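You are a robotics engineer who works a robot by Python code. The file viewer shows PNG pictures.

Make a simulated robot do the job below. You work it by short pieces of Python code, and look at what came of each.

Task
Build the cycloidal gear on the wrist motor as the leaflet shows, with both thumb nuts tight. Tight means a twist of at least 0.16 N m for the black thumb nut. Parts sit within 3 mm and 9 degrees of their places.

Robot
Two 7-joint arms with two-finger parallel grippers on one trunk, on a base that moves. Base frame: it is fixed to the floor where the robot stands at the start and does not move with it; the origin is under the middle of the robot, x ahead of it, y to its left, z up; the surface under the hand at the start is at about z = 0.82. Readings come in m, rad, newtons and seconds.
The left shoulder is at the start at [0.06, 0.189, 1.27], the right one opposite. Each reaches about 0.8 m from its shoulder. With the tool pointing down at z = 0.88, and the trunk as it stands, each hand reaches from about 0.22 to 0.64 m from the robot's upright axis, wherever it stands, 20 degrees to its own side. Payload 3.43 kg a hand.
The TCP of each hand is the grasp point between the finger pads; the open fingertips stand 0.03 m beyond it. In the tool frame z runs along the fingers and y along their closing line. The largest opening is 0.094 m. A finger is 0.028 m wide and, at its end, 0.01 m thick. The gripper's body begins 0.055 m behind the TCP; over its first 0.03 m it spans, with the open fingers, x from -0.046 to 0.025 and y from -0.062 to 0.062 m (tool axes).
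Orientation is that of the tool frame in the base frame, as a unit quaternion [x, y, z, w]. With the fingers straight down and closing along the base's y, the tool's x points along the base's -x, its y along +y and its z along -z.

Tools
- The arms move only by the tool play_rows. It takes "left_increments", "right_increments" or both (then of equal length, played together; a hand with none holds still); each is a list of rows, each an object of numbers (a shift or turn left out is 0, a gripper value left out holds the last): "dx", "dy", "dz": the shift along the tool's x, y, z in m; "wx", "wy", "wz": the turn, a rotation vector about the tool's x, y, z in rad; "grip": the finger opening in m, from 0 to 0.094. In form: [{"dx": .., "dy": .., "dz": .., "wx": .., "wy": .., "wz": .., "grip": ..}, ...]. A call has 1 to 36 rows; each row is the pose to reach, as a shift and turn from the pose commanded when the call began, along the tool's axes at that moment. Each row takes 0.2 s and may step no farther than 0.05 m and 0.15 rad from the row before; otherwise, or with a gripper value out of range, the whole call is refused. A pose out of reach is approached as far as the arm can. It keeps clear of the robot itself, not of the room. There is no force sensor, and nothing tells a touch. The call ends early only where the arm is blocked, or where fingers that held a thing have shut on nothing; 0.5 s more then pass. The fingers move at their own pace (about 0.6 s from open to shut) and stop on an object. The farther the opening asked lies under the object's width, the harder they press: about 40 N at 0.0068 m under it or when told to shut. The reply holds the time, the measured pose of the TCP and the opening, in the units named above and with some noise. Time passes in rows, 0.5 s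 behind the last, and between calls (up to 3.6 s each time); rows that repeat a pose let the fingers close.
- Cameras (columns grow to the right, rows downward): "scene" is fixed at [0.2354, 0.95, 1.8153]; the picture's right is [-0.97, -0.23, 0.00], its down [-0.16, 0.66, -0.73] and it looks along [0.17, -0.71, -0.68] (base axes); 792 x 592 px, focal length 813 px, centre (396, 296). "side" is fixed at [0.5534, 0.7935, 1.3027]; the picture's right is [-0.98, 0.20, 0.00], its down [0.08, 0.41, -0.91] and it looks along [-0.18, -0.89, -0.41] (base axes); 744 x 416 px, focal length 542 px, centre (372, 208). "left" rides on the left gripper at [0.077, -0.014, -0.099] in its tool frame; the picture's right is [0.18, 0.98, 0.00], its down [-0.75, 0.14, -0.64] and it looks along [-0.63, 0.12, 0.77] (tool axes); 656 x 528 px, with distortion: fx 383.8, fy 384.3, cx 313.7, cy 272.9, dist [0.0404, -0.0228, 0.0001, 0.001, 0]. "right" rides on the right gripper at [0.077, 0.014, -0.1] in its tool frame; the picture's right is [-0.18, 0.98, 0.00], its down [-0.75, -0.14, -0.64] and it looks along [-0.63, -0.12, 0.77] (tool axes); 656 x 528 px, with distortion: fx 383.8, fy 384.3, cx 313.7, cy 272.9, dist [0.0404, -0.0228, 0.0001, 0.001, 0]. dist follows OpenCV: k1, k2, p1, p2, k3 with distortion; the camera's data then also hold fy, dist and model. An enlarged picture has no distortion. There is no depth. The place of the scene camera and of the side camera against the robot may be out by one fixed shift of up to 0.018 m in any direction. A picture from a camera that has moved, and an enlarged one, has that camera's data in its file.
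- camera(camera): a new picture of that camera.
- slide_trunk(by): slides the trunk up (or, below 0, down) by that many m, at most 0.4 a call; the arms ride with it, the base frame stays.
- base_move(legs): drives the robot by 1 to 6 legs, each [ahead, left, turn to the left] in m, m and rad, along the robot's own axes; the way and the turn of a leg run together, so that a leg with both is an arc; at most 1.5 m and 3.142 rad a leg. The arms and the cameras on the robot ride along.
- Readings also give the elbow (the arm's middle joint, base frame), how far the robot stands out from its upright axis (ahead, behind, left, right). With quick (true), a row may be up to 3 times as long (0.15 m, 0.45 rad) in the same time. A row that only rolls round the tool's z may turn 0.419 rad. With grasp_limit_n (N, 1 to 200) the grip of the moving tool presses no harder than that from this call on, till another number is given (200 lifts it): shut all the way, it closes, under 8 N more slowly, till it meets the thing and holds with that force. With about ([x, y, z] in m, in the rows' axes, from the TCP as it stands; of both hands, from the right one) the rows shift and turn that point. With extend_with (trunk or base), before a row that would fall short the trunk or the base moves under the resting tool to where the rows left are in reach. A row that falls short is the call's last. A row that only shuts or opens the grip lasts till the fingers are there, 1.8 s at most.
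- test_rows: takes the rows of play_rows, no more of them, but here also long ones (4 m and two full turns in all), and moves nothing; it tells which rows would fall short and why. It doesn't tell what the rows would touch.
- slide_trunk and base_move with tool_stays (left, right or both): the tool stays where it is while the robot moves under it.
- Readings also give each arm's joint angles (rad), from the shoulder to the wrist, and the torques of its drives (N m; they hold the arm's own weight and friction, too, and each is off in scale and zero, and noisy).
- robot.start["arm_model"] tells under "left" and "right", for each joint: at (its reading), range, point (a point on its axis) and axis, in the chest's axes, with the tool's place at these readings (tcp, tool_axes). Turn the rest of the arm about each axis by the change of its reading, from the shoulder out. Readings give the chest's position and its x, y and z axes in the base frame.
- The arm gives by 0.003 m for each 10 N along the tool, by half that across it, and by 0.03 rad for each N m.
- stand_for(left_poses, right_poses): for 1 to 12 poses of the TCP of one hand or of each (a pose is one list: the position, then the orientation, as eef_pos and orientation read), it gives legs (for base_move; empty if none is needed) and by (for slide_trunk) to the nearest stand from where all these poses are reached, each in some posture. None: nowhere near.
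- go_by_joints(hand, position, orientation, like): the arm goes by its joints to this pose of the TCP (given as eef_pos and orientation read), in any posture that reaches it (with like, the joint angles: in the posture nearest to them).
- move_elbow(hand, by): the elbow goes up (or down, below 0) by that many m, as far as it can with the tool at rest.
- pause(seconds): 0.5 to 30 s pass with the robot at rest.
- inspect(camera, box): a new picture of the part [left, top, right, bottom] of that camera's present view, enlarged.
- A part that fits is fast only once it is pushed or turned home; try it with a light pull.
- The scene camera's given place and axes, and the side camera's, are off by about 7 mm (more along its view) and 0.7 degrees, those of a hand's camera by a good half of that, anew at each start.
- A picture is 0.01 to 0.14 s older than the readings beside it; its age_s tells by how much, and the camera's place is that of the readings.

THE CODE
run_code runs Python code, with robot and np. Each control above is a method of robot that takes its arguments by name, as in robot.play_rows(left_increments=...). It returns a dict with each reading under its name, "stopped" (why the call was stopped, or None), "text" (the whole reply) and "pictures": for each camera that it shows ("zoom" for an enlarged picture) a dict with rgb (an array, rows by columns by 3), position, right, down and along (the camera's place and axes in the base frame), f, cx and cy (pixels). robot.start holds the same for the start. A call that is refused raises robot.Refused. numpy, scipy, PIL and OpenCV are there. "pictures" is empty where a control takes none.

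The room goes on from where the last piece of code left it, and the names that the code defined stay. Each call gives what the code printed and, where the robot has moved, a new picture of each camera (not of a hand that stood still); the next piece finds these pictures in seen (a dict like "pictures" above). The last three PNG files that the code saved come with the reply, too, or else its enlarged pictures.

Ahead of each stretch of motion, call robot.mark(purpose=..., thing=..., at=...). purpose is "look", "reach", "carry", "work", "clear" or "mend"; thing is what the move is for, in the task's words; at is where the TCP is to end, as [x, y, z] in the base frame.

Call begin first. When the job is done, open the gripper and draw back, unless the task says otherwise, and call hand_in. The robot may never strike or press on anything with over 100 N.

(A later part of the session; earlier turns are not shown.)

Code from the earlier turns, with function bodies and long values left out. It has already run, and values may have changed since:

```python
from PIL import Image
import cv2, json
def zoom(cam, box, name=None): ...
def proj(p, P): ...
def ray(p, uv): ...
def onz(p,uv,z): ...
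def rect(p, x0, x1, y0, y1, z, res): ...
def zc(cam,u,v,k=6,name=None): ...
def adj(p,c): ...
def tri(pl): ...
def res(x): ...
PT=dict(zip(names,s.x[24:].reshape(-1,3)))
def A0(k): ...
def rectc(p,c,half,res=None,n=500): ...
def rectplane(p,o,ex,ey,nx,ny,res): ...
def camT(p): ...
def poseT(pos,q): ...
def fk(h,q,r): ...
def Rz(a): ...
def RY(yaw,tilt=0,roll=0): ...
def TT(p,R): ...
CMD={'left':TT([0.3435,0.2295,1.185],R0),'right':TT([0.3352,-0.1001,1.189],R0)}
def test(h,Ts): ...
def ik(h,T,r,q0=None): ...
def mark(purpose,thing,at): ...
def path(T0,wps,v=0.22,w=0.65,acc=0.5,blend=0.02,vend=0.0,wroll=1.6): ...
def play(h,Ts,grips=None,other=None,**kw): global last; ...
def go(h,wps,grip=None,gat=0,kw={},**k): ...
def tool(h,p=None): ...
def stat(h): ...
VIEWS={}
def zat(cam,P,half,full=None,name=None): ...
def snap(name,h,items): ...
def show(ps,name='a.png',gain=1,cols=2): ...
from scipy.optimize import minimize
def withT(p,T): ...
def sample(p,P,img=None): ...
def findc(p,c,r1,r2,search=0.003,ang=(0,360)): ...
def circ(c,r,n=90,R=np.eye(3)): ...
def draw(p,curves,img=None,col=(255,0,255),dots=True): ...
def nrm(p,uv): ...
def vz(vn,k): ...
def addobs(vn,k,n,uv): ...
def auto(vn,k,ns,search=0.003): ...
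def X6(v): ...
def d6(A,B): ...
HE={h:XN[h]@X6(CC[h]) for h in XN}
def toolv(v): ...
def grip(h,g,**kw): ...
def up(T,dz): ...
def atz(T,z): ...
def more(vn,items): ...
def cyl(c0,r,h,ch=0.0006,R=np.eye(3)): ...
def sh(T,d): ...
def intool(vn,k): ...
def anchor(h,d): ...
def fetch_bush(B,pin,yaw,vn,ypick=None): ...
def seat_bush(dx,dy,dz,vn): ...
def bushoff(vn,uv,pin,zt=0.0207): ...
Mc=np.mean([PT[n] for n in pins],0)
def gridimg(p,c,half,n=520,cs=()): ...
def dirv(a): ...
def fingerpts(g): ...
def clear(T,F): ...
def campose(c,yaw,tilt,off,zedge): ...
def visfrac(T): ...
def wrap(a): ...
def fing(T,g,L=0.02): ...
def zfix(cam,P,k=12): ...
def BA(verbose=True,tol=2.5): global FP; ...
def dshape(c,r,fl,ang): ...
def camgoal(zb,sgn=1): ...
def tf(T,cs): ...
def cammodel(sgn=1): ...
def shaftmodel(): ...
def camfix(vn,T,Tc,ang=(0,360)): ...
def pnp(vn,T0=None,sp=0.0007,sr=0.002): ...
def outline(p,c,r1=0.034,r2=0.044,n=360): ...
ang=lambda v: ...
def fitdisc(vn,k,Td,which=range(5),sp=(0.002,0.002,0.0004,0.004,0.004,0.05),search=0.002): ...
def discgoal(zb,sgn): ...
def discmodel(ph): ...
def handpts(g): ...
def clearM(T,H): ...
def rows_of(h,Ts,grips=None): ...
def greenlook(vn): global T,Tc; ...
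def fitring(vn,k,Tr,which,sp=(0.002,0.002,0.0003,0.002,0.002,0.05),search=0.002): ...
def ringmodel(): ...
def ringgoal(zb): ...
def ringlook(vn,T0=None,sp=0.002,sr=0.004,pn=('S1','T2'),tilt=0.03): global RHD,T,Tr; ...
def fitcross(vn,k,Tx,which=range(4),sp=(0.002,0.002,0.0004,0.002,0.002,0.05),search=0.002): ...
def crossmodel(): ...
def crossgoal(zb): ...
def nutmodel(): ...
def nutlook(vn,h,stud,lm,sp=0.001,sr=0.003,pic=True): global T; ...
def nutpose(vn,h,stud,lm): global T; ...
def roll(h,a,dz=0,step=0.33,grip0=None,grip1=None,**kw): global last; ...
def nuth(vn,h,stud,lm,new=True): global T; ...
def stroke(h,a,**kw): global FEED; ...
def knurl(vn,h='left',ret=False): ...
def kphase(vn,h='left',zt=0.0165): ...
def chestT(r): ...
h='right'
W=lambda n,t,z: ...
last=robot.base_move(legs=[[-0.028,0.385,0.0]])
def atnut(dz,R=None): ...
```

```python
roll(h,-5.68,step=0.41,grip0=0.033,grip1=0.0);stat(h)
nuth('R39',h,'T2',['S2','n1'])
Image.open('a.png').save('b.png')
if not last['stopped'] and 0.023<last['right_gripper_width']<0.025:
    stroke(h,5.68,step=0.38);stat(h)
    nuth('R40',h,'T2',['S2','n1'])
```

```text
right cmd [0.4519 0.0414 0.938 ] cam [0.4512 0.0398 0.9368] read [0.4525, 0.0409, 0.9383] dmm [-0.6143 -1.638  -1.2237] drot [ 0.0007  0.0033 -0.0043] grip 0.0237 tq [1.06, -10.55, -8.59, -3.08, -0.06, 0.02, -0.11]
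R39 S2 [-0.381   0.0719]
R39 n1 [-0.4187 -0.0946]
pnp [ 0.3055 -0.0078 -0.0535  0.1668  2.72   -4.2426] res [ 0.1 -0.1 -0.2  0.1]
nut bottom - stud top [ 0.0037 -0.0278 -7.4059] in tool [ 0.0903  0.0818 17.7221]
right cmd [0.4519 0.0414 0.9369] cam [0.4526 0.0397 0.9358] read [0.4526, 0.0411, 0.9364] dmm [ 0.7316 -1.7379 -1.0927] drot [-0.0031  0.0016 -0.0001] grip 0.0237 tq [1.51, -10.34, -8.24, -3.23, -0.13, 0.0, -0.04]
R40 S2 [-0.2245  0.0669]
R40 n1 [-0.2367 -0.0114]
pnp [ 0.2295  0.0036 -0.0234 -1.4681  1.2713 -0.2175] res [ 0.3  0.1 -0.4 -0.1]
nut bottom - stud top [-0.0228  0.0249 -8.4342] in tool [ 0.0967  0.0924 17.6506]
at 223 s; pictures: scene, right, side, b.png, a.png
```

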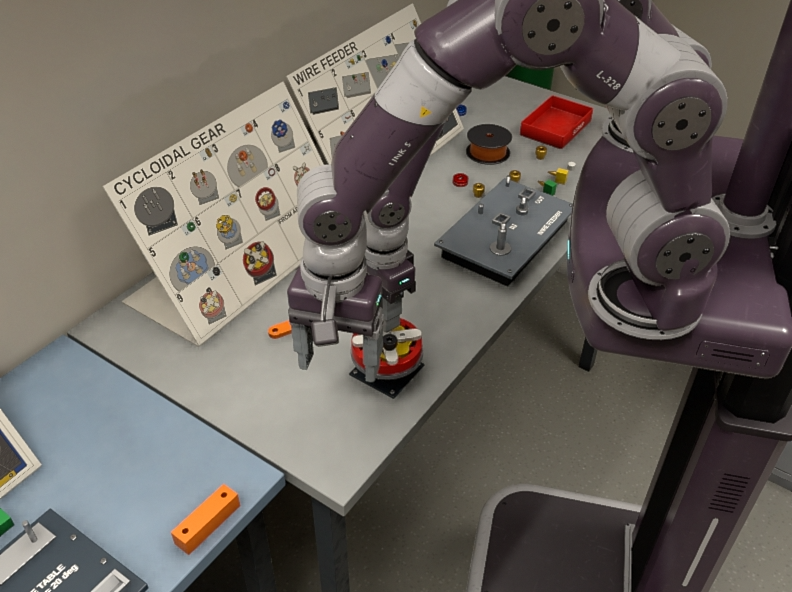

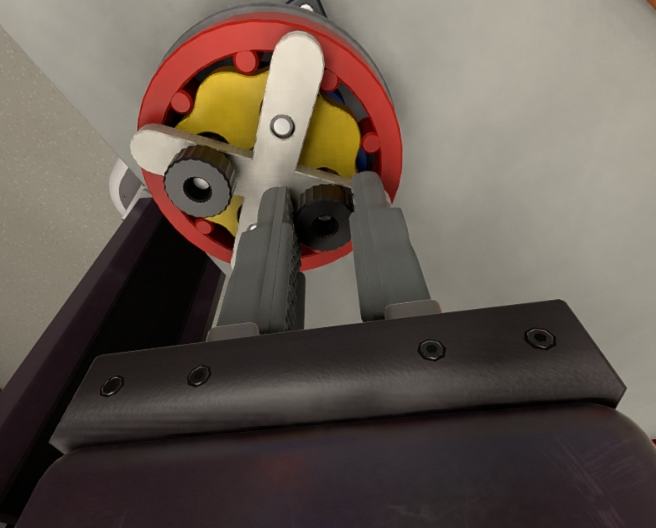

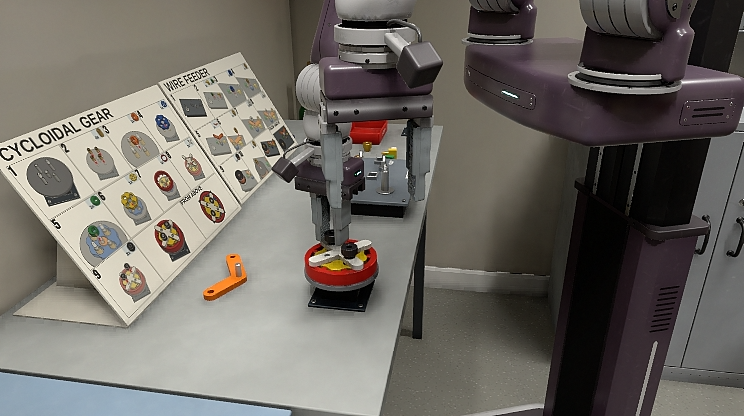

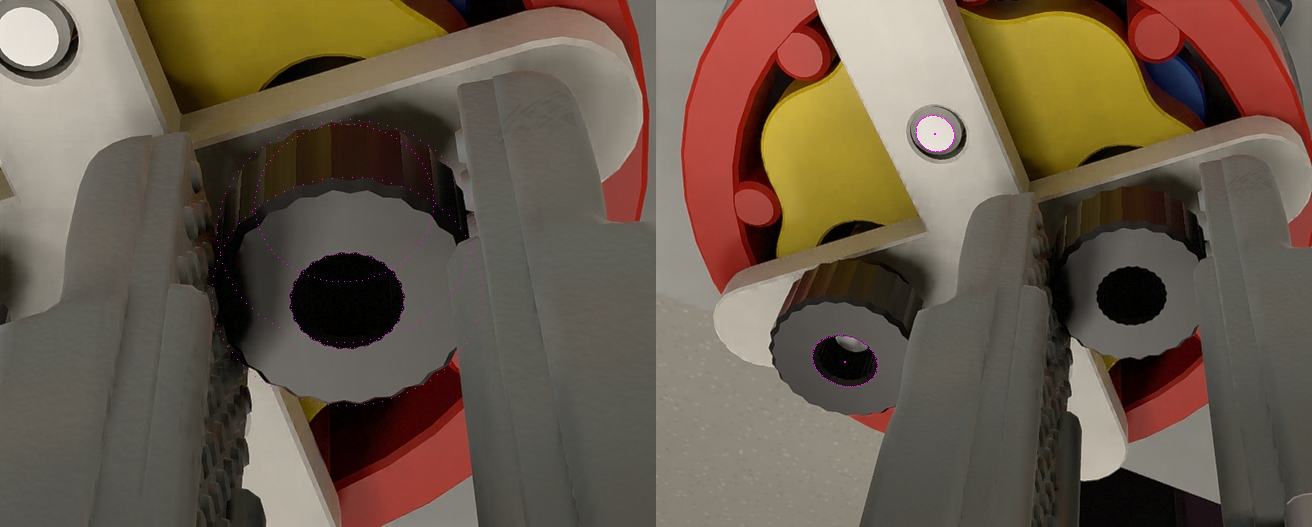

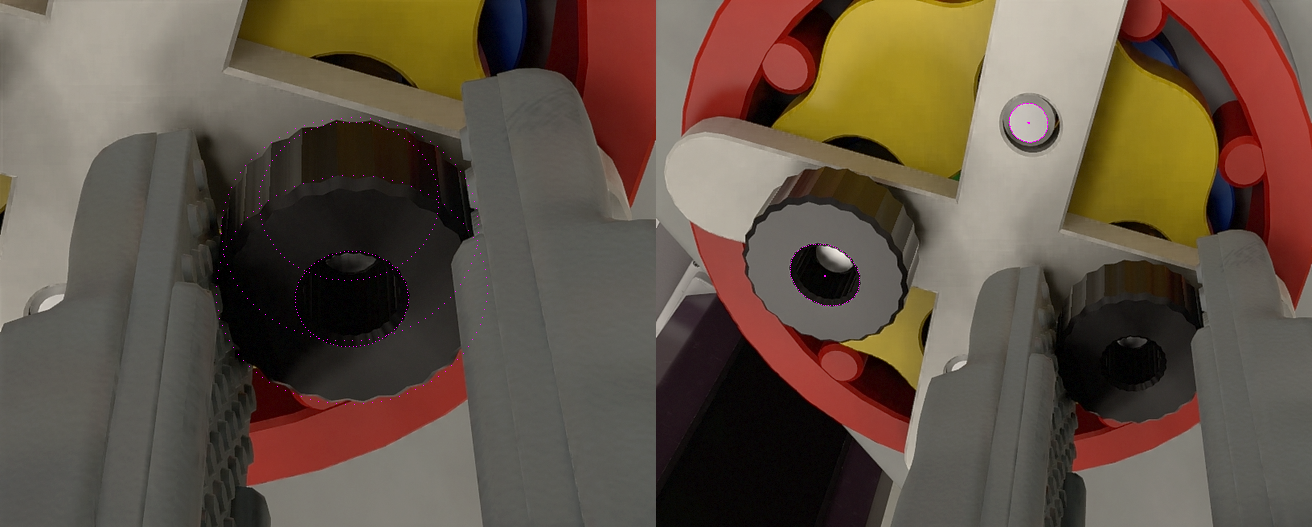

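```python
for i in range(2):
    roll(h,-5.68,step=0.41,grip0=0.033,grip1=0.0);stat(h)
    if last['stopped'] or not 0.023<last['right_gripper_width']<0.025:break
    nuth('R41_%d'%i,h,'T2',['S2','n1']);kphase('R41_%d'%i,h,0.0177)
    stroke(h,5.68,step=0.38);stat(h)
    nuth('R42_%d'%i,h,'T2',['S2','n1']);kphase('R42_%d'%i,h,0.0177)
    if last['stopped']:break
```

```text
right cmd [0.4519 0.0414 0.9369] cam [0.4528 0.04   0.9362] read [0.4526, 0.0412, 0.9365] dmm [ 0.9888 -1.3638 -0.6768] drot [-0.0028 -0.0007 -0.0034] grip 0.0242 tq [0.23, -11.05, -7.77, -2.33, -0.05, 0.2, -0.03]
R41_0 S2 [-1.0164 -0.2158]
R41_0 n1 [-0.9294 -0.4068]
pnp [ 1.0322  0.2968  0.3224 -1.699  -0.3205 -2.4359] res [ 0.3 -0.2 -0.4  0.3]
nut bottom - stud top [ 0.002  -0.0142 -8.5868] in tool [-0.7328  0.1155 18.1496]
R41_0 q7 -2.833 tq -0.03 w 0.0242 phase/amp [ 0.065  0.028 -0.019  0.069]
right cmd [0.4519 0.0414 0.9358] cam [0.4529 0.0402 0.9357] read [0.4534, 0.0417, 0.9372] dmm [ 1.0168 -1.1871 -0.0355] drot [ 0.0001 -0.0003 -0.004 ] grip 0.0241 tq [0.67, -10.01, -6.92, -1.78, 0.1, 0.67, -0.07]
R42_0 S2 [-0.5957 -0.4725]
R42_0 n1 [-0.4216 -0.643 ]
pnp [ 0.7375  0.6083  0.6915  0.7064  0.2405 -3.308 ] res [ 0.1  0.1 -0.2 -0.1]
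nut bottom - stud top [-0.019   0.0208 -9.4644] in tool [-0.7349  0.1029 18.2655]
R42_0 q7 2.838 tq -0.07 w 0.0241 phase/amp [ 0.098  0.106 -0.017  0.02 ]
right cmd [0.4519 0.0414 0.9358] cam [0.4513 0.0396 0.9347] read [0.4514, 0.0412, 0.9367] dmm [-0.535  -1.7771 -1.0406] drot [-0.003   0.0006 -0.0022] grip 0.024 tq [1.02, -10.5, -8.22, -2.91, -0.18, 0.01, -0.05]
R41_1 S2 [-0.0942  0.1107]
R41_1 n1 [-0.1005  0.0441]
pnp [ 0.0557 -0.0333  0.0606 -1.7878  0.7952 -1.5732] res [-0.2 -0.2  0.1  0.1]
nut bottom - stud top [ 0.0046 -0.0329 -9.5829] in tool [ 0.3135  0.0884 17.7533]
R41_1 q7 -2.841 tq -0.05 w 0.024 phase/amp [-0.035  0.027 -0.094  0.072]
right cmd [0.4519 0.0414 0.9346] cam [0.4519 0.0391 0.9333] read [0.4517, 0.0417, 0.9352] dmm [ 0.0463 -2.2701 -1.332 ] drot [ 0.0013  0.0003 -0.0022] grip 0.024 tq [1.12, -10.53, -8.44, -3.14, -0.02, 0.05, -0.13]
R42_1 S2 [-0.2636  0.1555]
R42_1 n1 [-0.2605  0.0217]
pnp [ 0.2073 -0.1183  0.0136  0.9587  0.347  -2.3051] res [ 0.4  0.2 -0.5 -0.2]
nut bottom - stud top [  0.0018  -0.002  -10.7639] in tool [ 0.1565  0.0826 17.7575]
R42_1 q7 2.834 tq -0.13 w 0.024 phase/amp [-0.089  0.197  0.003  0.033]
at 241 s; pictures: scene, side, a.png
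```

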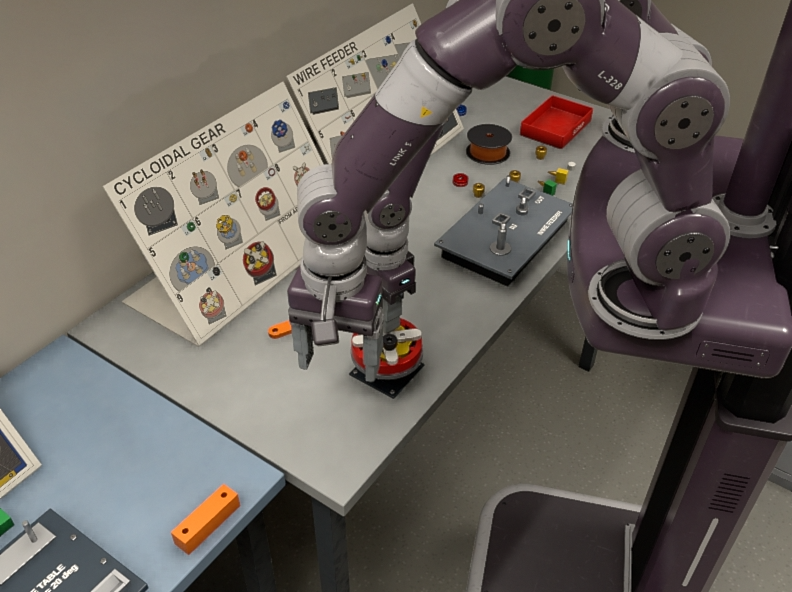

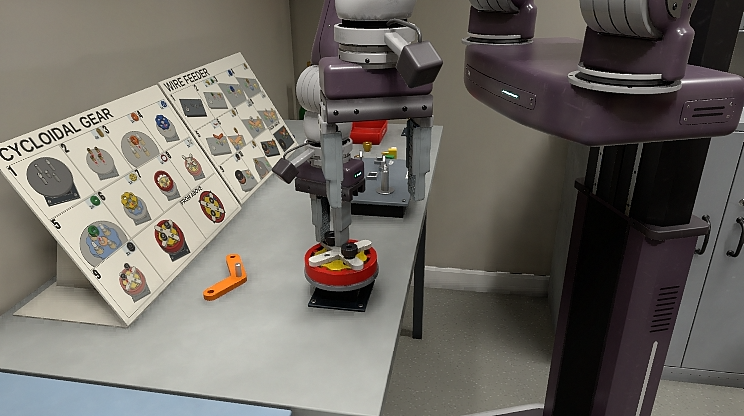

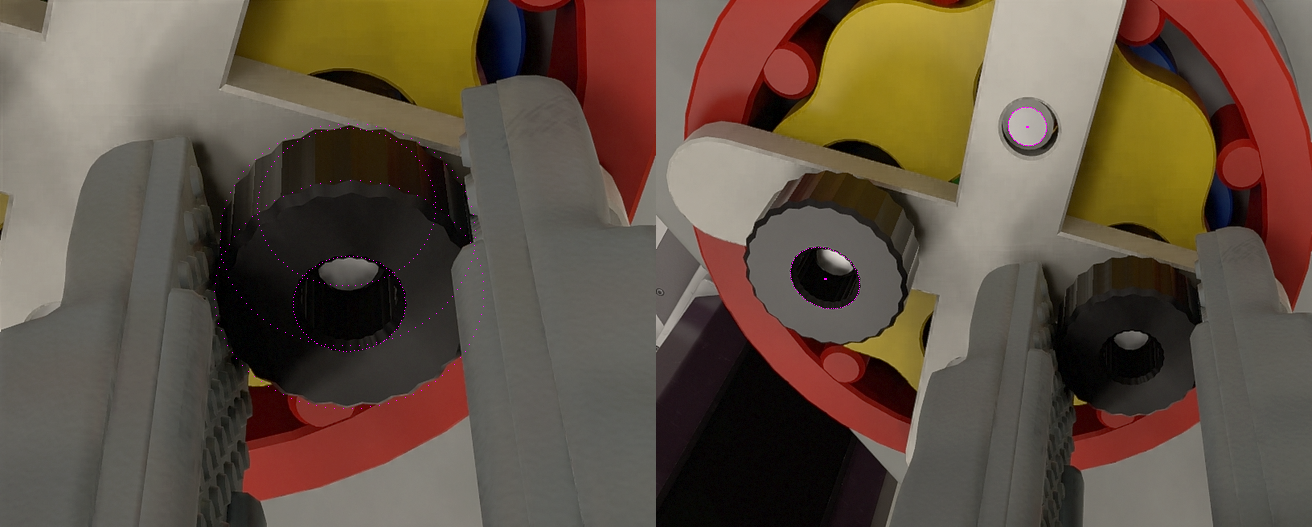

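```python
roll(h,-5.68,step=0.41,grip0=0.033,grip1=0.0,grasp_limit_n=40);stat(h)
nuth('R43',h,'T2',['S2','n1']);kphase('R43',h,0.0177)
if not last['stopped']:
    stroke(h,4.1,step=0.33);stat(h)
    nuth('R44',h,'T2',['S1','n1']);kphase('R44',h,0.0177)
```

```text
right cmd [0.4519 0.0414 0.9346] cam [0.4511 0.0387 0.9342] read [0.451, 0.0402, 0.9358] dmm [-0.7513 -2.7355 -0.4485] drot [-0.002   0.0041  0.0011] grip 0.0235 tq [1.93, -10.64, -7.8, -2.5, -0.23, 0.12, -0.04]
R43 S2 [ 0.3346 -0.1435]
R43 n1 [ 0.7232 -0.2872]
pnp [ 0.1999  0.0339  0.9701 -0.7263  3.0092  0.9158] res [ 0.1 -0.4 -0.2  0.3]
nut bottom - stud top [  0.0006  -0.0039 -10.798 ] in tool [ 0.1959  0.114  18.7476]
R43 q7 -2.848 tq -0.04 w 0.0235 phase/amp [-0.084  0.033 -0.142  0.071]
right cmd [0.4519 0.0414 0.9338] cam [0.4528 0.0416 0.9335] read [0.4541, 0.0405, 0.9328] dmm [ 0.9867  0.2215 -0.3572] drot [ 0.0004 -0.0007  0.0033] grip 0.0232 tq [1.2, -10.07, -8.01, -2.66, 0.13, 0.18, 0.05]
R44 S1 [-0.4992  0.4313]
R44 n1 [-0.0812  0.2596]
pnp [ 0.5023 -0.2674 -0.3534 -1.674  -1.0143  4.5117] res [ 0.2  1.6 -0.2 -1.6]
nut bottom - stud top [  3.0035   3.1456 -12.2145] in tool [-0.091   4.4418 18.0227]
R44 q7 1.257 tq 0.05 w 0.0232 phase/amp [-0.066  0.141 -0.047  0.085]
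at 248 s; pictures: scene, right, side, a.png
```

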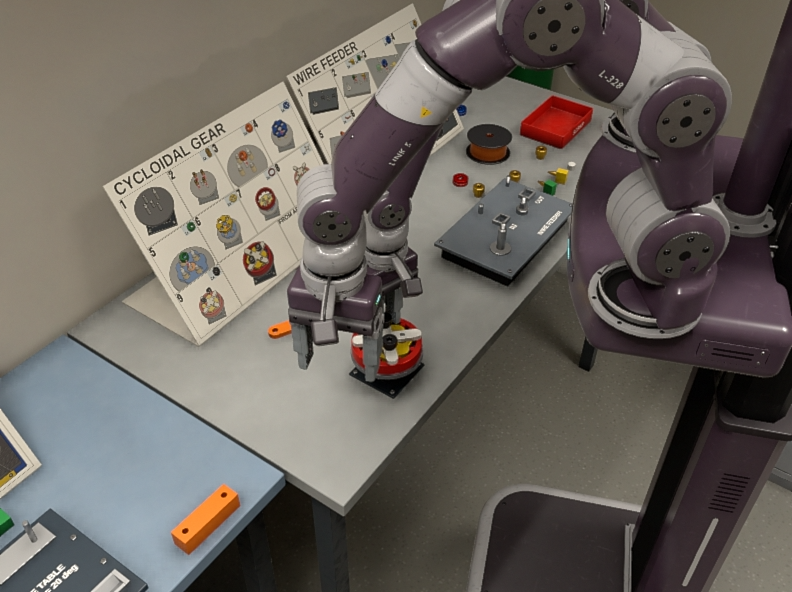

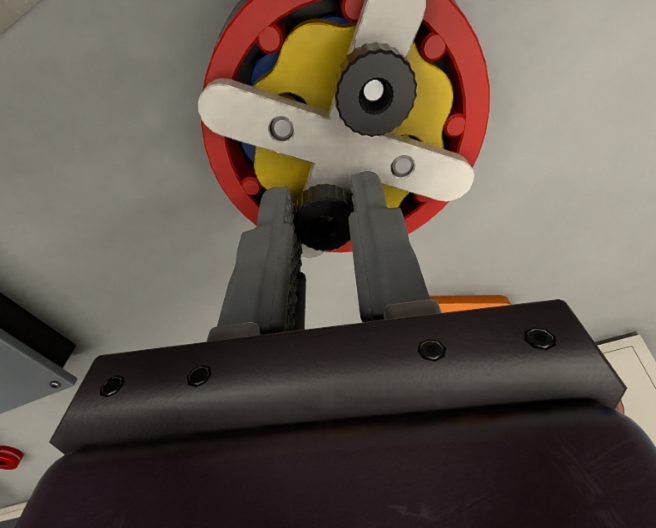

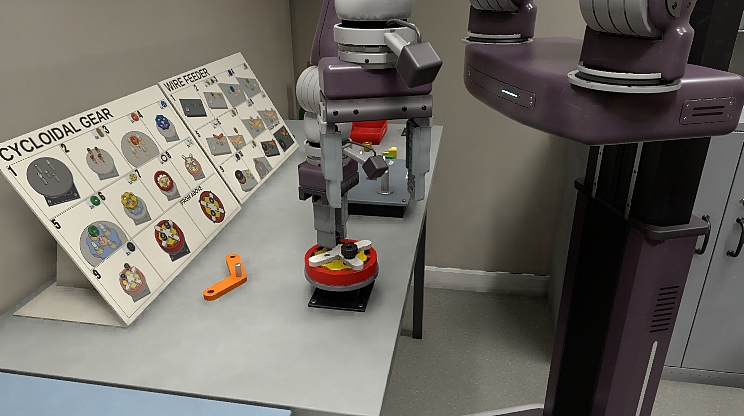

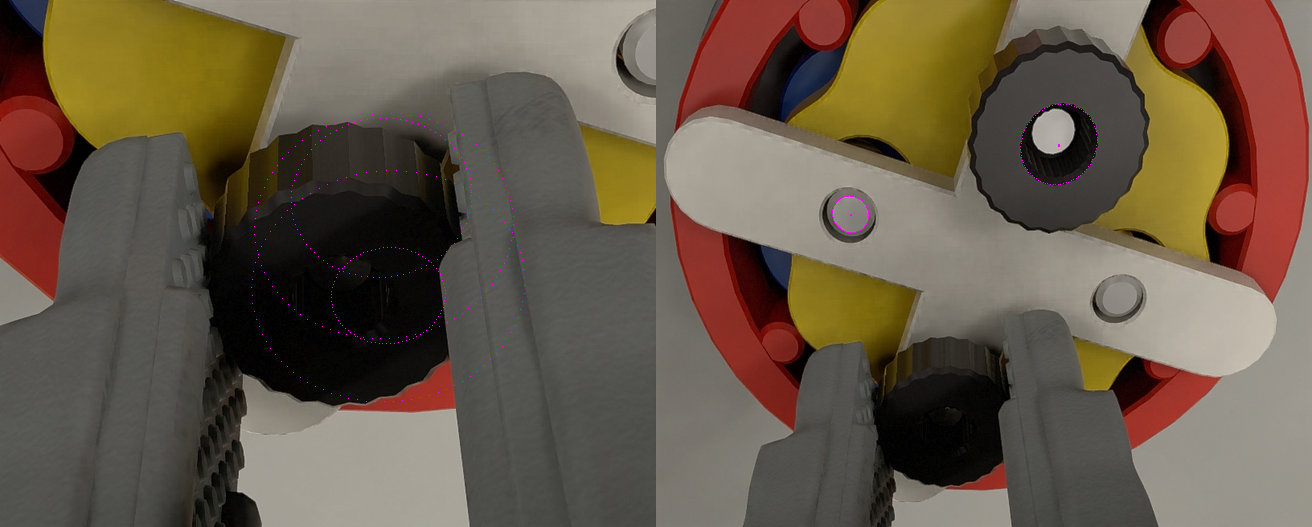

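```python
roll(h,0.47,step=0.14);stat(h)
V=snap('R45',h,{'n':(CMD[h][:3,3]-[0,0,0.024],0.025),'m':(Mc+[0,0,0.03],0.045)})
print(np.round(d6(poseT(last[h+'_eef_pos'],last[h+'_orientation']),CMD[h])*1000,1))
show([vz(v,'n') for v in ['R43','R44','R45']],'b.png',2.0)
```

```text
right cmd [0.4519 0.0414 0.9338] cam [0.454  0.0407 0.9332] read [0.4541, 0.0401, 0.9328] dmm [ 2.1706 -0.7475 -0.6373] drot [-0.0008 -0.0036  0.0055] grip 0.0237 tq [1.49, -10.54, -8.5, -3.2, 0.09, -0.01, 0.02]
[ 2.2 -1.3 -1.  -2.8 -0.6  4.2]
at 250 s; pictures: scene, right, side, b.png
```

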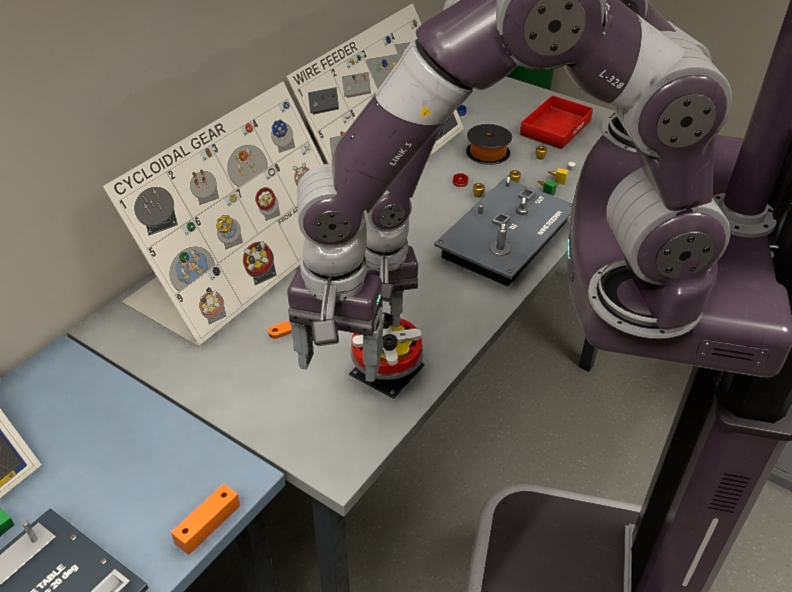

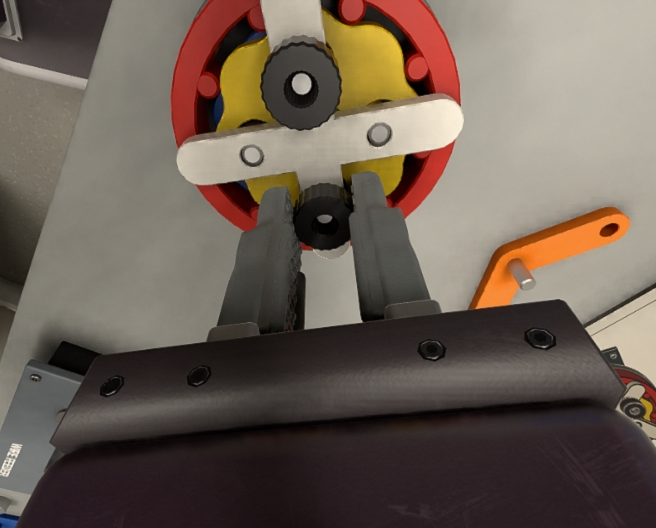

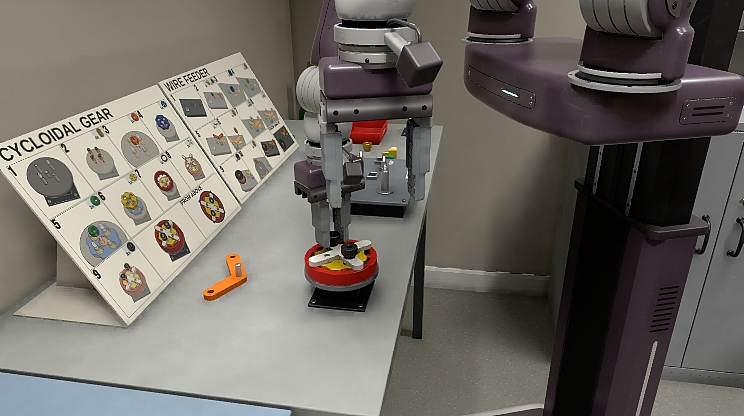

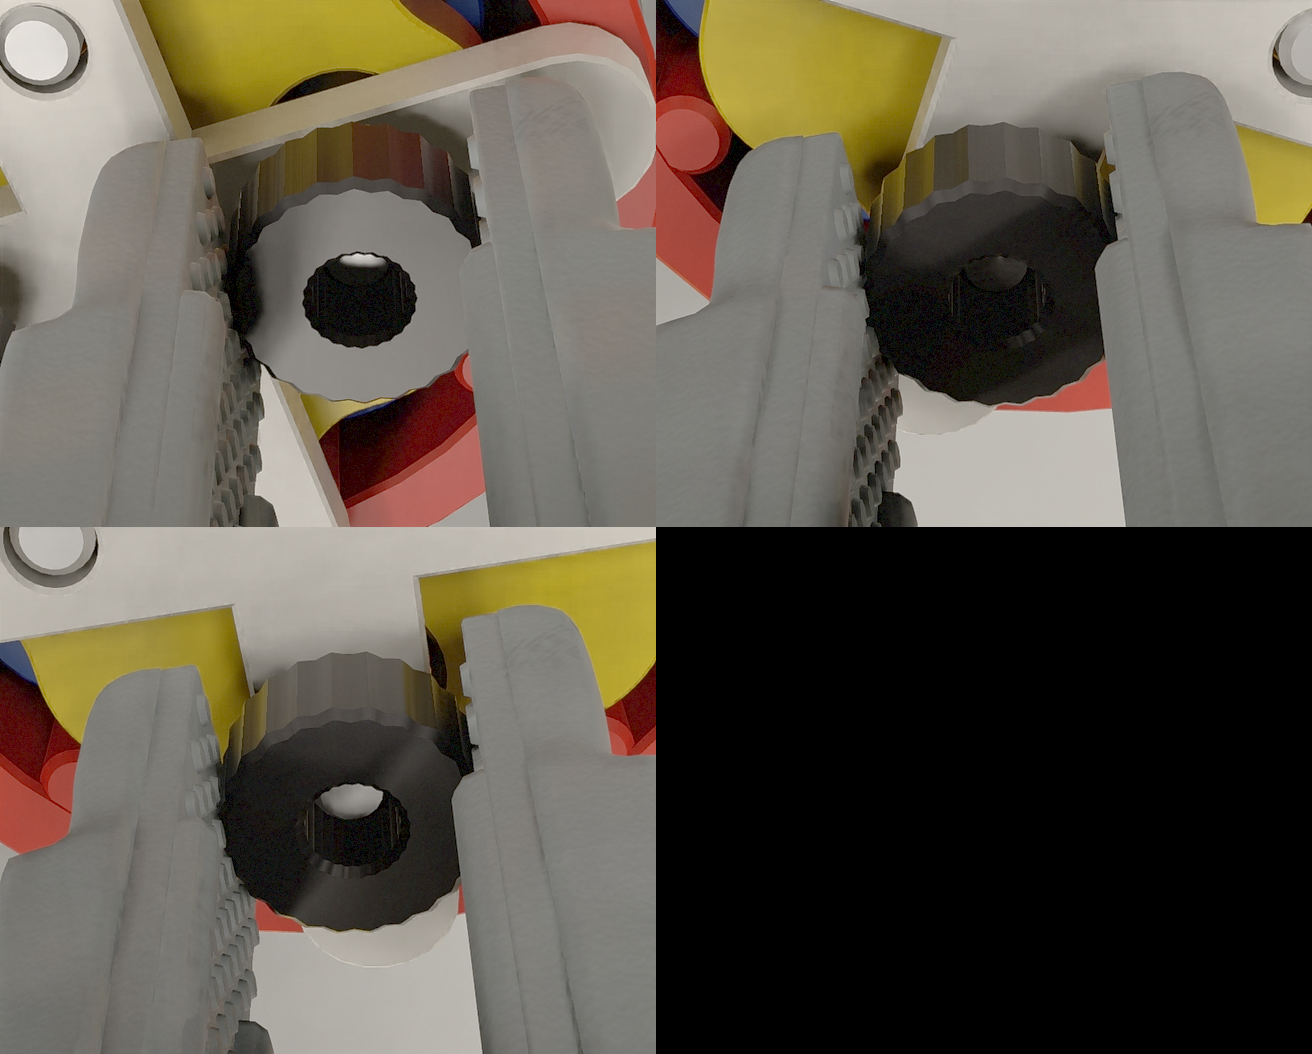

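```python
roll(h,0.38,step=0.14);stat(h)
V=snap('R46',h,{'n':(CMD[h][:3,3]-[0,0,0.024],0.025),'m':(Mc+[0,0,0.03],0.045)})
print(np.round(d6(poseT(last[h+'_eef_pos'],last[h+'_orientation']),CMD[h])*1000,1))
def kfit(vn,h,zt):
    """fit the zigzag outline of the nut (centre and knurl phase) in the tool frame"""
    V=VIEWS[vn];V['T']=V['cmd']@HE[h];p=vz(vn,'n');T=V['cmd']
    img=cv2.GaussianBlur(np.sqrt(p['rgb'].astype(np.float32)),(0,0),0.9)
    th1=np.radians(np.arange(-45,45,0.5));th2=np.radians(np.arange(135,225,0.5))
    def pts(x,dr):
        o=[]
        for th,z in[(th1,x[3]),(th2,0.7)]:
            u=((th-x[2])*20/(2*np.pi))%1;r=12.5-0.62*(1-np.abs(2*u-1))+dr
            o.append(np.c_[x[0]+r*np.cos(th),x[1]+r*np.sin(th),0*th+zt*1000+z]/1000)
        return np.vstack(o)@T[:3,:3].T+T[:3,3]
    sc=lambda x:-np.linalg.norm(sample(p,pts(x,0.15)[None],img)-sample(p,pts(x,-0.15)[None],img),axis=-1).mean()
    c=sorted((sc([a,0.1,ph,z]),a,ph,z) for a in np.arange(-1.6,1.61,0.2) for ph in np.arange(0,0.314,0.04) for z in [11,11.5,12])[:4]
    s=min((minimize(sc,[a,0.1,ph,z],method='Nelder-Mead',options=dict(initial_simplex=np.r_[[[a,0.1,ph,z]],[a,0.1,ph,z]+np.diag([.1,.1,.02,.2])])) for _,a,ph,z in c),key=lambda s:s.fun)
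    rd=V['read'];yaw=np.arctan2(T[1,0],T[0,0])
    print(vn,'q7',rd[h+'_joint angles'][-1],'tq',rd[h+'_joint torques'][-1],'w',rd[h+'_gripper_width'],'fit',np.round(s.x,3),'nut angle cw mod pitch',round((s.x[2]-yaw)%(np.pi/10),3))
    return draw(p,[pts(s.x,0)[::3]])
for v in ['L55','L56','L91','L92','L93']:kfit(v,'left',0.0165)
show([kfit(v,'right',0.0185) for v in ['R43','R44','R45','R46']],'b.png',2.0)
```

```text
right cmd [0.4519 0.0414 0.9338] cam [0.4517 0.04   0.9345] read [0.4517, 0.0408, 0.9348] dmm [-0.1181 -1.3733  0.6661] drot [-0.0048 -0.0042  0.0087] grip 0.0234 tq [-0.39, -11.0, -8.72, -3.38, 0.27, -0.22, 0.19]
[-0.2 -0.6  1.  -5.6 -2.9 10.7]
L55 q7 -1.585 tq -0.18 w 0.024 fit [ 0.135  0.123  0.118 11.201] nut angle cw mod pitch 0.152
L56 q7 -1.74 tq -0.28 w 0.0239 fit [-0.121  0.314  0.04  11.197] nut angle cw mod pitch 0.204
L91 q7 -2.037 tq -0.1 w 0.0234 fit [ 0.077  0.048  0.058 11.055] nut angle cw mod pitch 0.208
L92 q7 -2.506 tq -0.21 w 0.0243 fit [-1.001  0.237  0.264 11.625] nut angle cw mod pitch 0.256
L93 q7 -2.904 tq -0.46 w 0.0235 fit [-0.193  0.106  0.136 11.409] nut angle cw mod pitch 0.213
R43 q7 -2.848 tq -0.04 w 0.0235 fit [ 0.408  0.1    0.199 11.298] nut angle cw mod pitch 0.233
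R44 q7 1.257 tq 0.05 w 0.0232 fit [-0.122 -0.062  0.126 10.89 ] nut angle cw mod pitch 0.177
R45 q7 1.726 tq 0.02 w 0.0237 fit [ 0.224 -0.261  0.23  11.792] nut angle cw mod pitch 0.122
R46 q7 2.112 tq 0.19 w 0.0234 fit [ 0.41   0.01   0.085 11.204] nut angle cw mod pitch 0.044
at 251 s; pictures: scene, right, side, b.png
```

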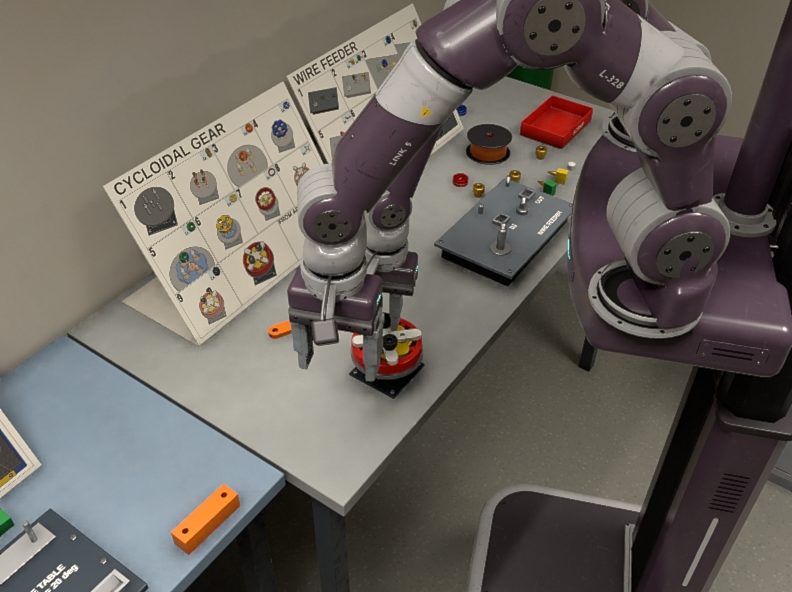

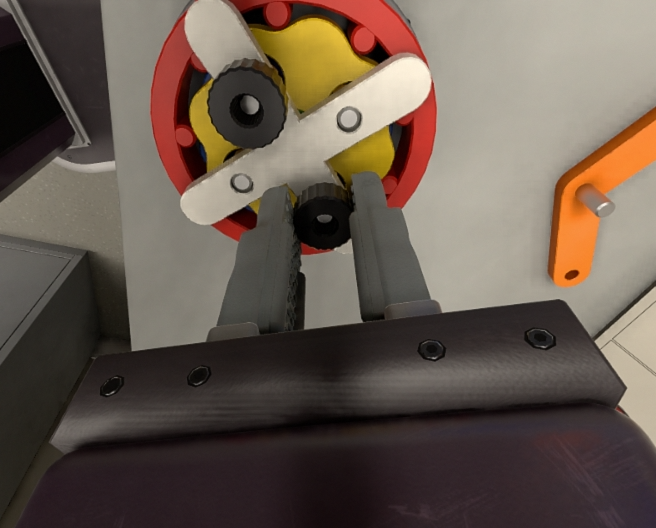

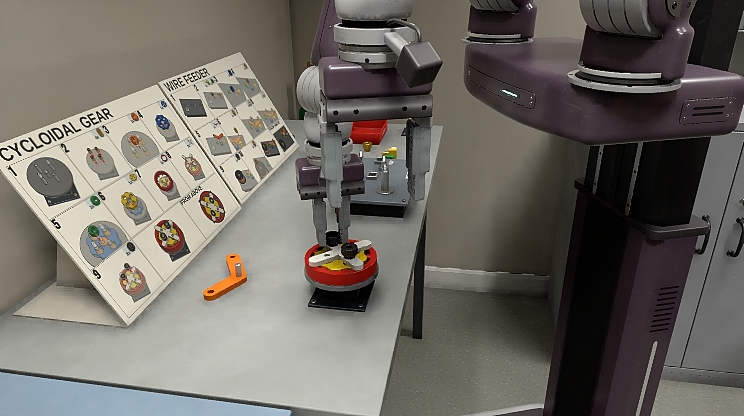

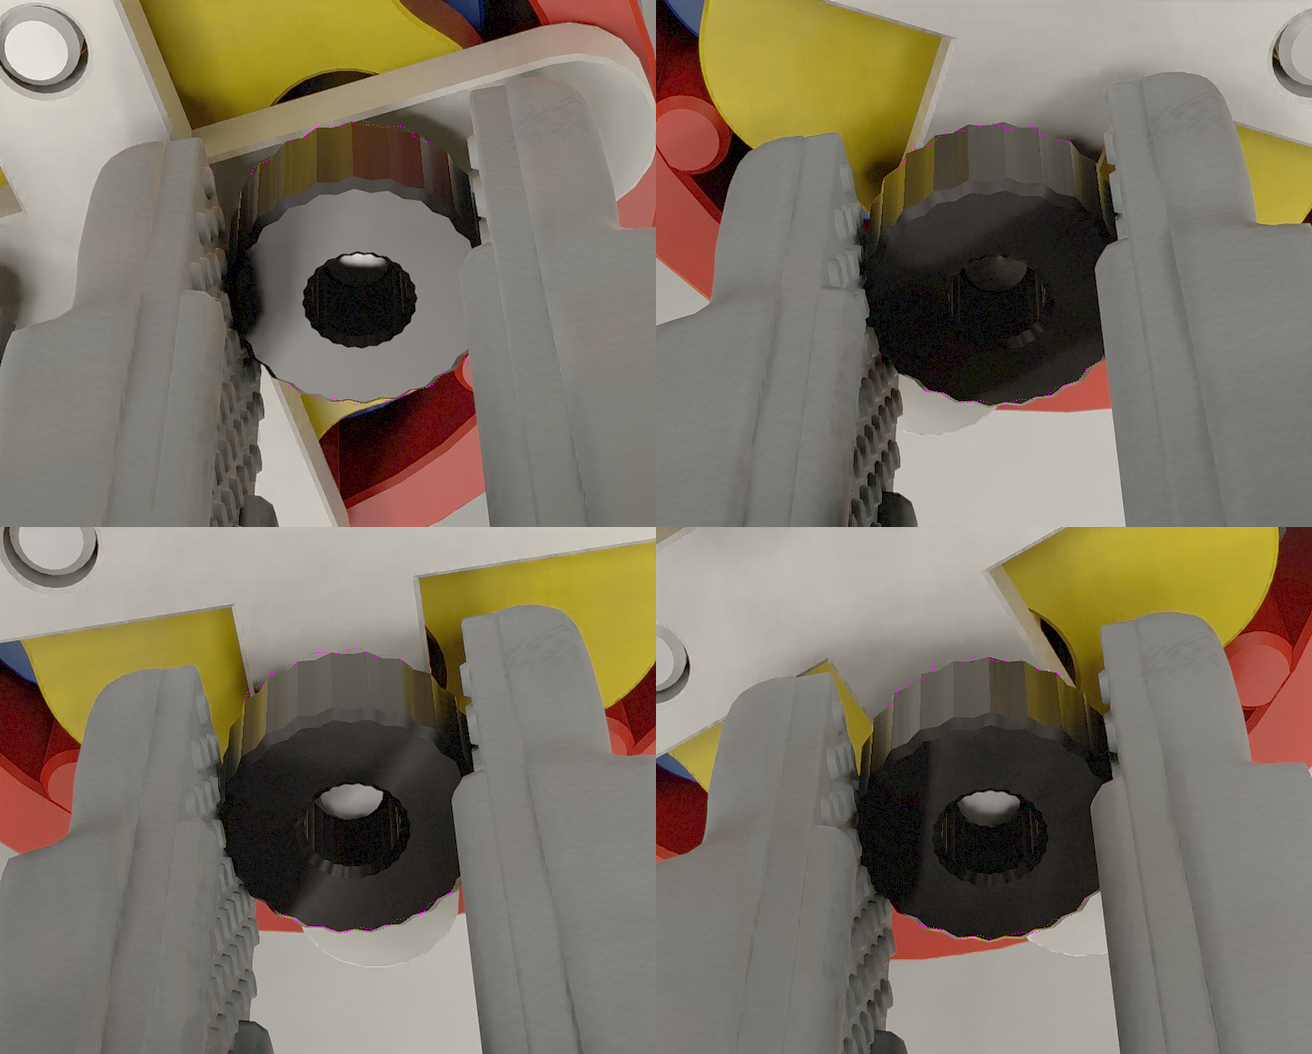

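```python
s0=zfix('side',PT['T2'],20)
roll(h,0.47,step=0.14);stat(h)
s1=zfix('side',PT['T2'],20)
V=snap('R47',h,{'n':(CMD[h][:3,3]-[0,0,0.024],0.025),'m':(Mc+[0,0,0.03],0.045)})
print(np.round(d6(poseT(last[h+'_eef_pos'],last[h+'_orientation']),CMD[h])*1000,1))
show([s0,kfit('R46','right',0.0185),s1,kfit('R47','right',0.0185)],'b.png',2.0)
nuth('R47',h,'T2',['S2','n1'],new=False)
```

```text
right cmd [0.4519 0.0414 0.9338] cam [0.452  0.0384 0.9337] read [0.4515, 0.0412, 0.9348] dmm [ 0.112  -3.0541 -0.1652] drot [-0.0034 -0.0004  0.012 ] grip 0.0237 tq [1.68, -10.41, -8.36, -3.17, 0.28, 0.03, 0.29]
[-0.4 -0.2  1.  -2.8  0.6 12.5]
R46 q7 2.112 tq 0.19 w 0.0234 fit [ 0.41   0.01   0.085 11.204] nut angle cw mod pitch 0.044
R47 q7 2.567 tq 0.29 w 0.0237 fit [-0.106  0.155  0.162 11.251] nut angle cw mod pitch 0.276
R47 S2 [0.3396 0.1489]
R47 n1 [0.6693 0.4599]
pnp [ 0.0964 -0.1085  0.5882 -1.979   0.0456 10.7495] res [ 0.1 -0.4 -0.1  0.4]
nut bottom - stud top [ -0.0802   0.0499 -10.755 ] in tool [ 0.2236  0.105  17.5073]
at 252 s; pictures: scene, right, side, b.png, a.png
```

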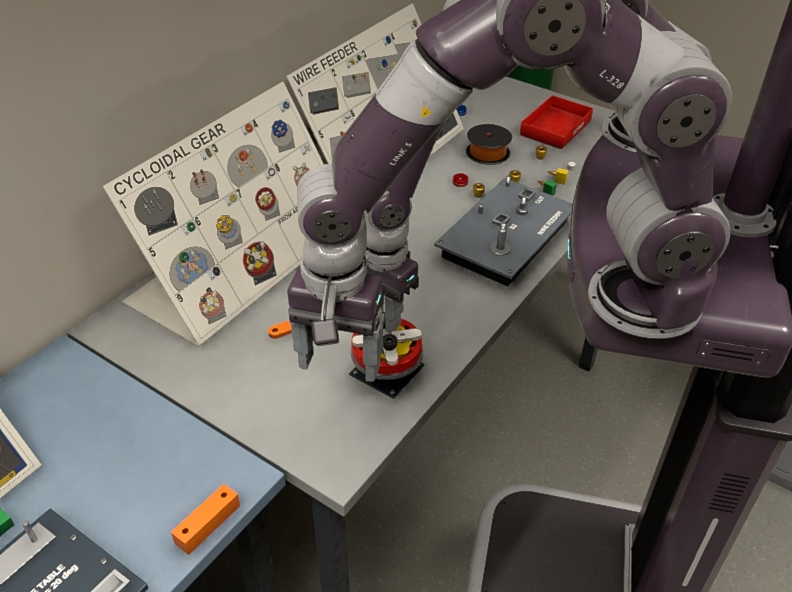

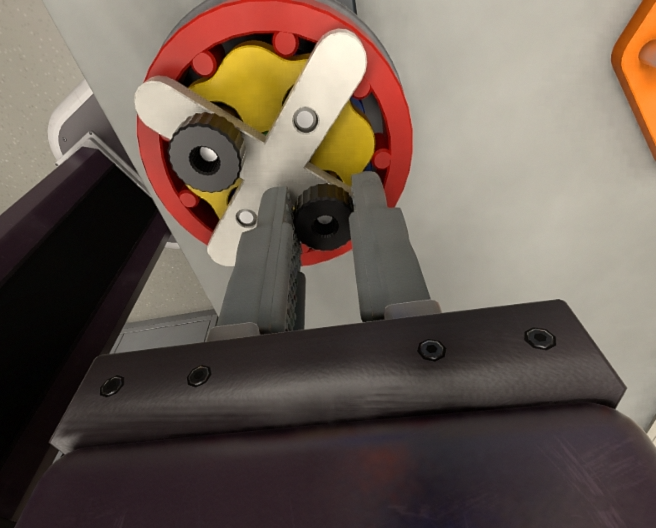

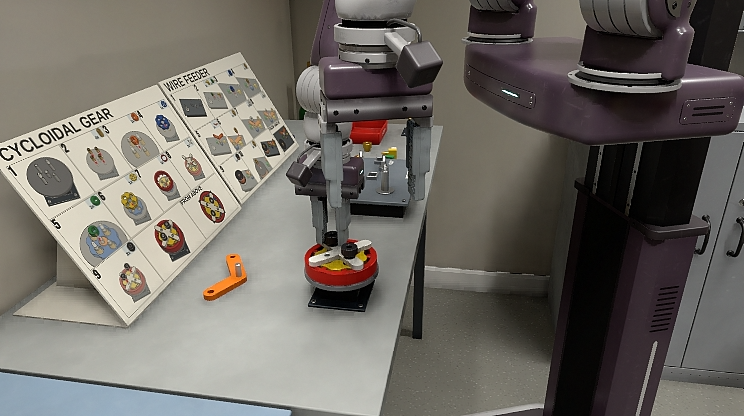

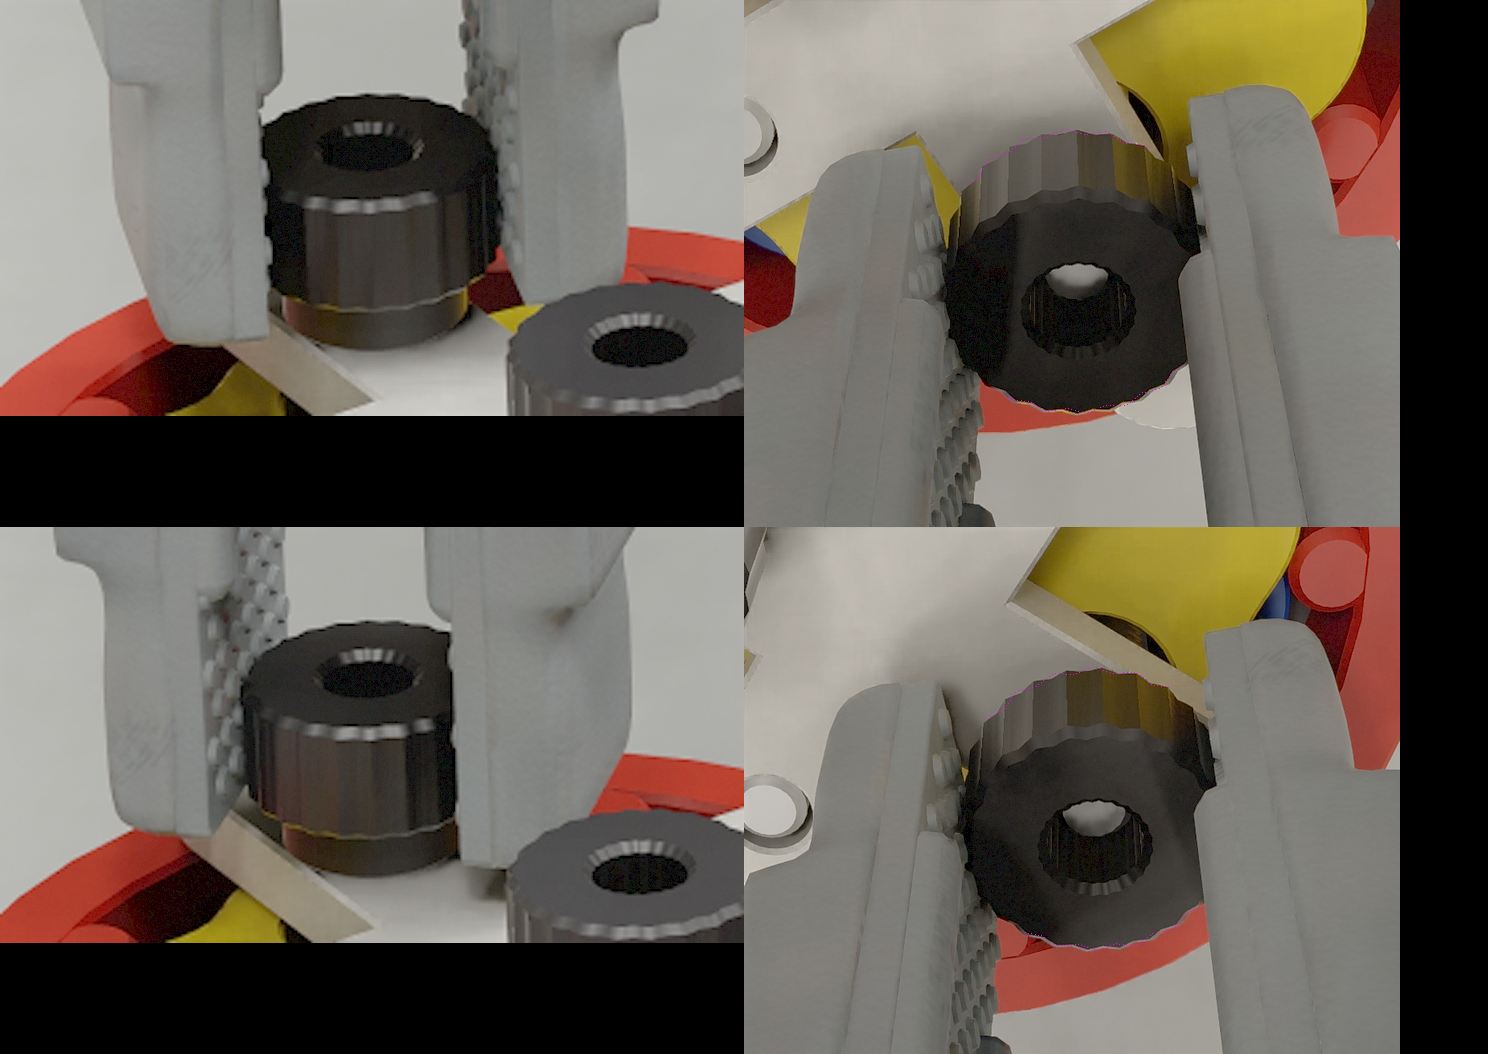

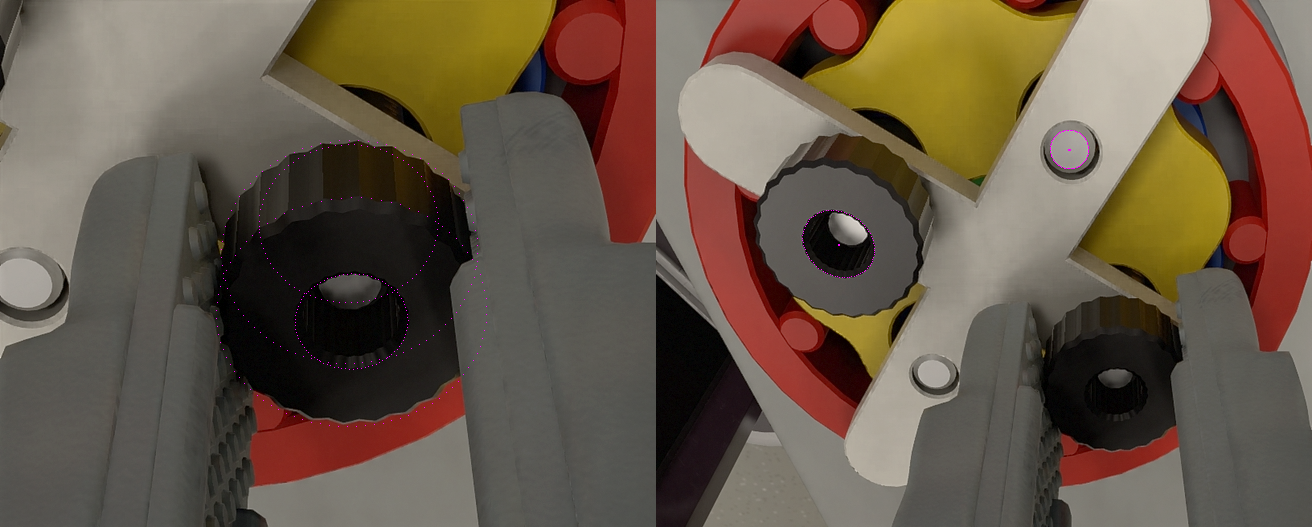

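```python
def zon(p,uv,xy):
    d=ray(p,np.array(uv,float));t=(xy[:2]-p['position'][:2])@d[:2]/(d[:2]@d[:2]);return p['position']+t*d
print(zon(s0,(371,146),PT['T2']),zon(s0,(639,340),PT['T1']))
cs=tf(TT(np.r_[PT['T2'][:2],0.9162],np.eye(3)),nutmodel())+tf(TT(np.r_[PT['T1'][:2],0.9162],np.eye(3)),nutmodel())
s2=zfix('side',Mc+[0,0,0.036],15)
show([cv2.resize(draw(s0,cs),None,fx=2,fy=2),cv2.resize(draw(s2,cs),None,fx=2,fy=2)],'a.png',2.0,cols=1)
```

```text
[0.452  0.0414 0.9165] [0.4328 0.0863 0.9166]
at 252 s; pictures: a.png
```

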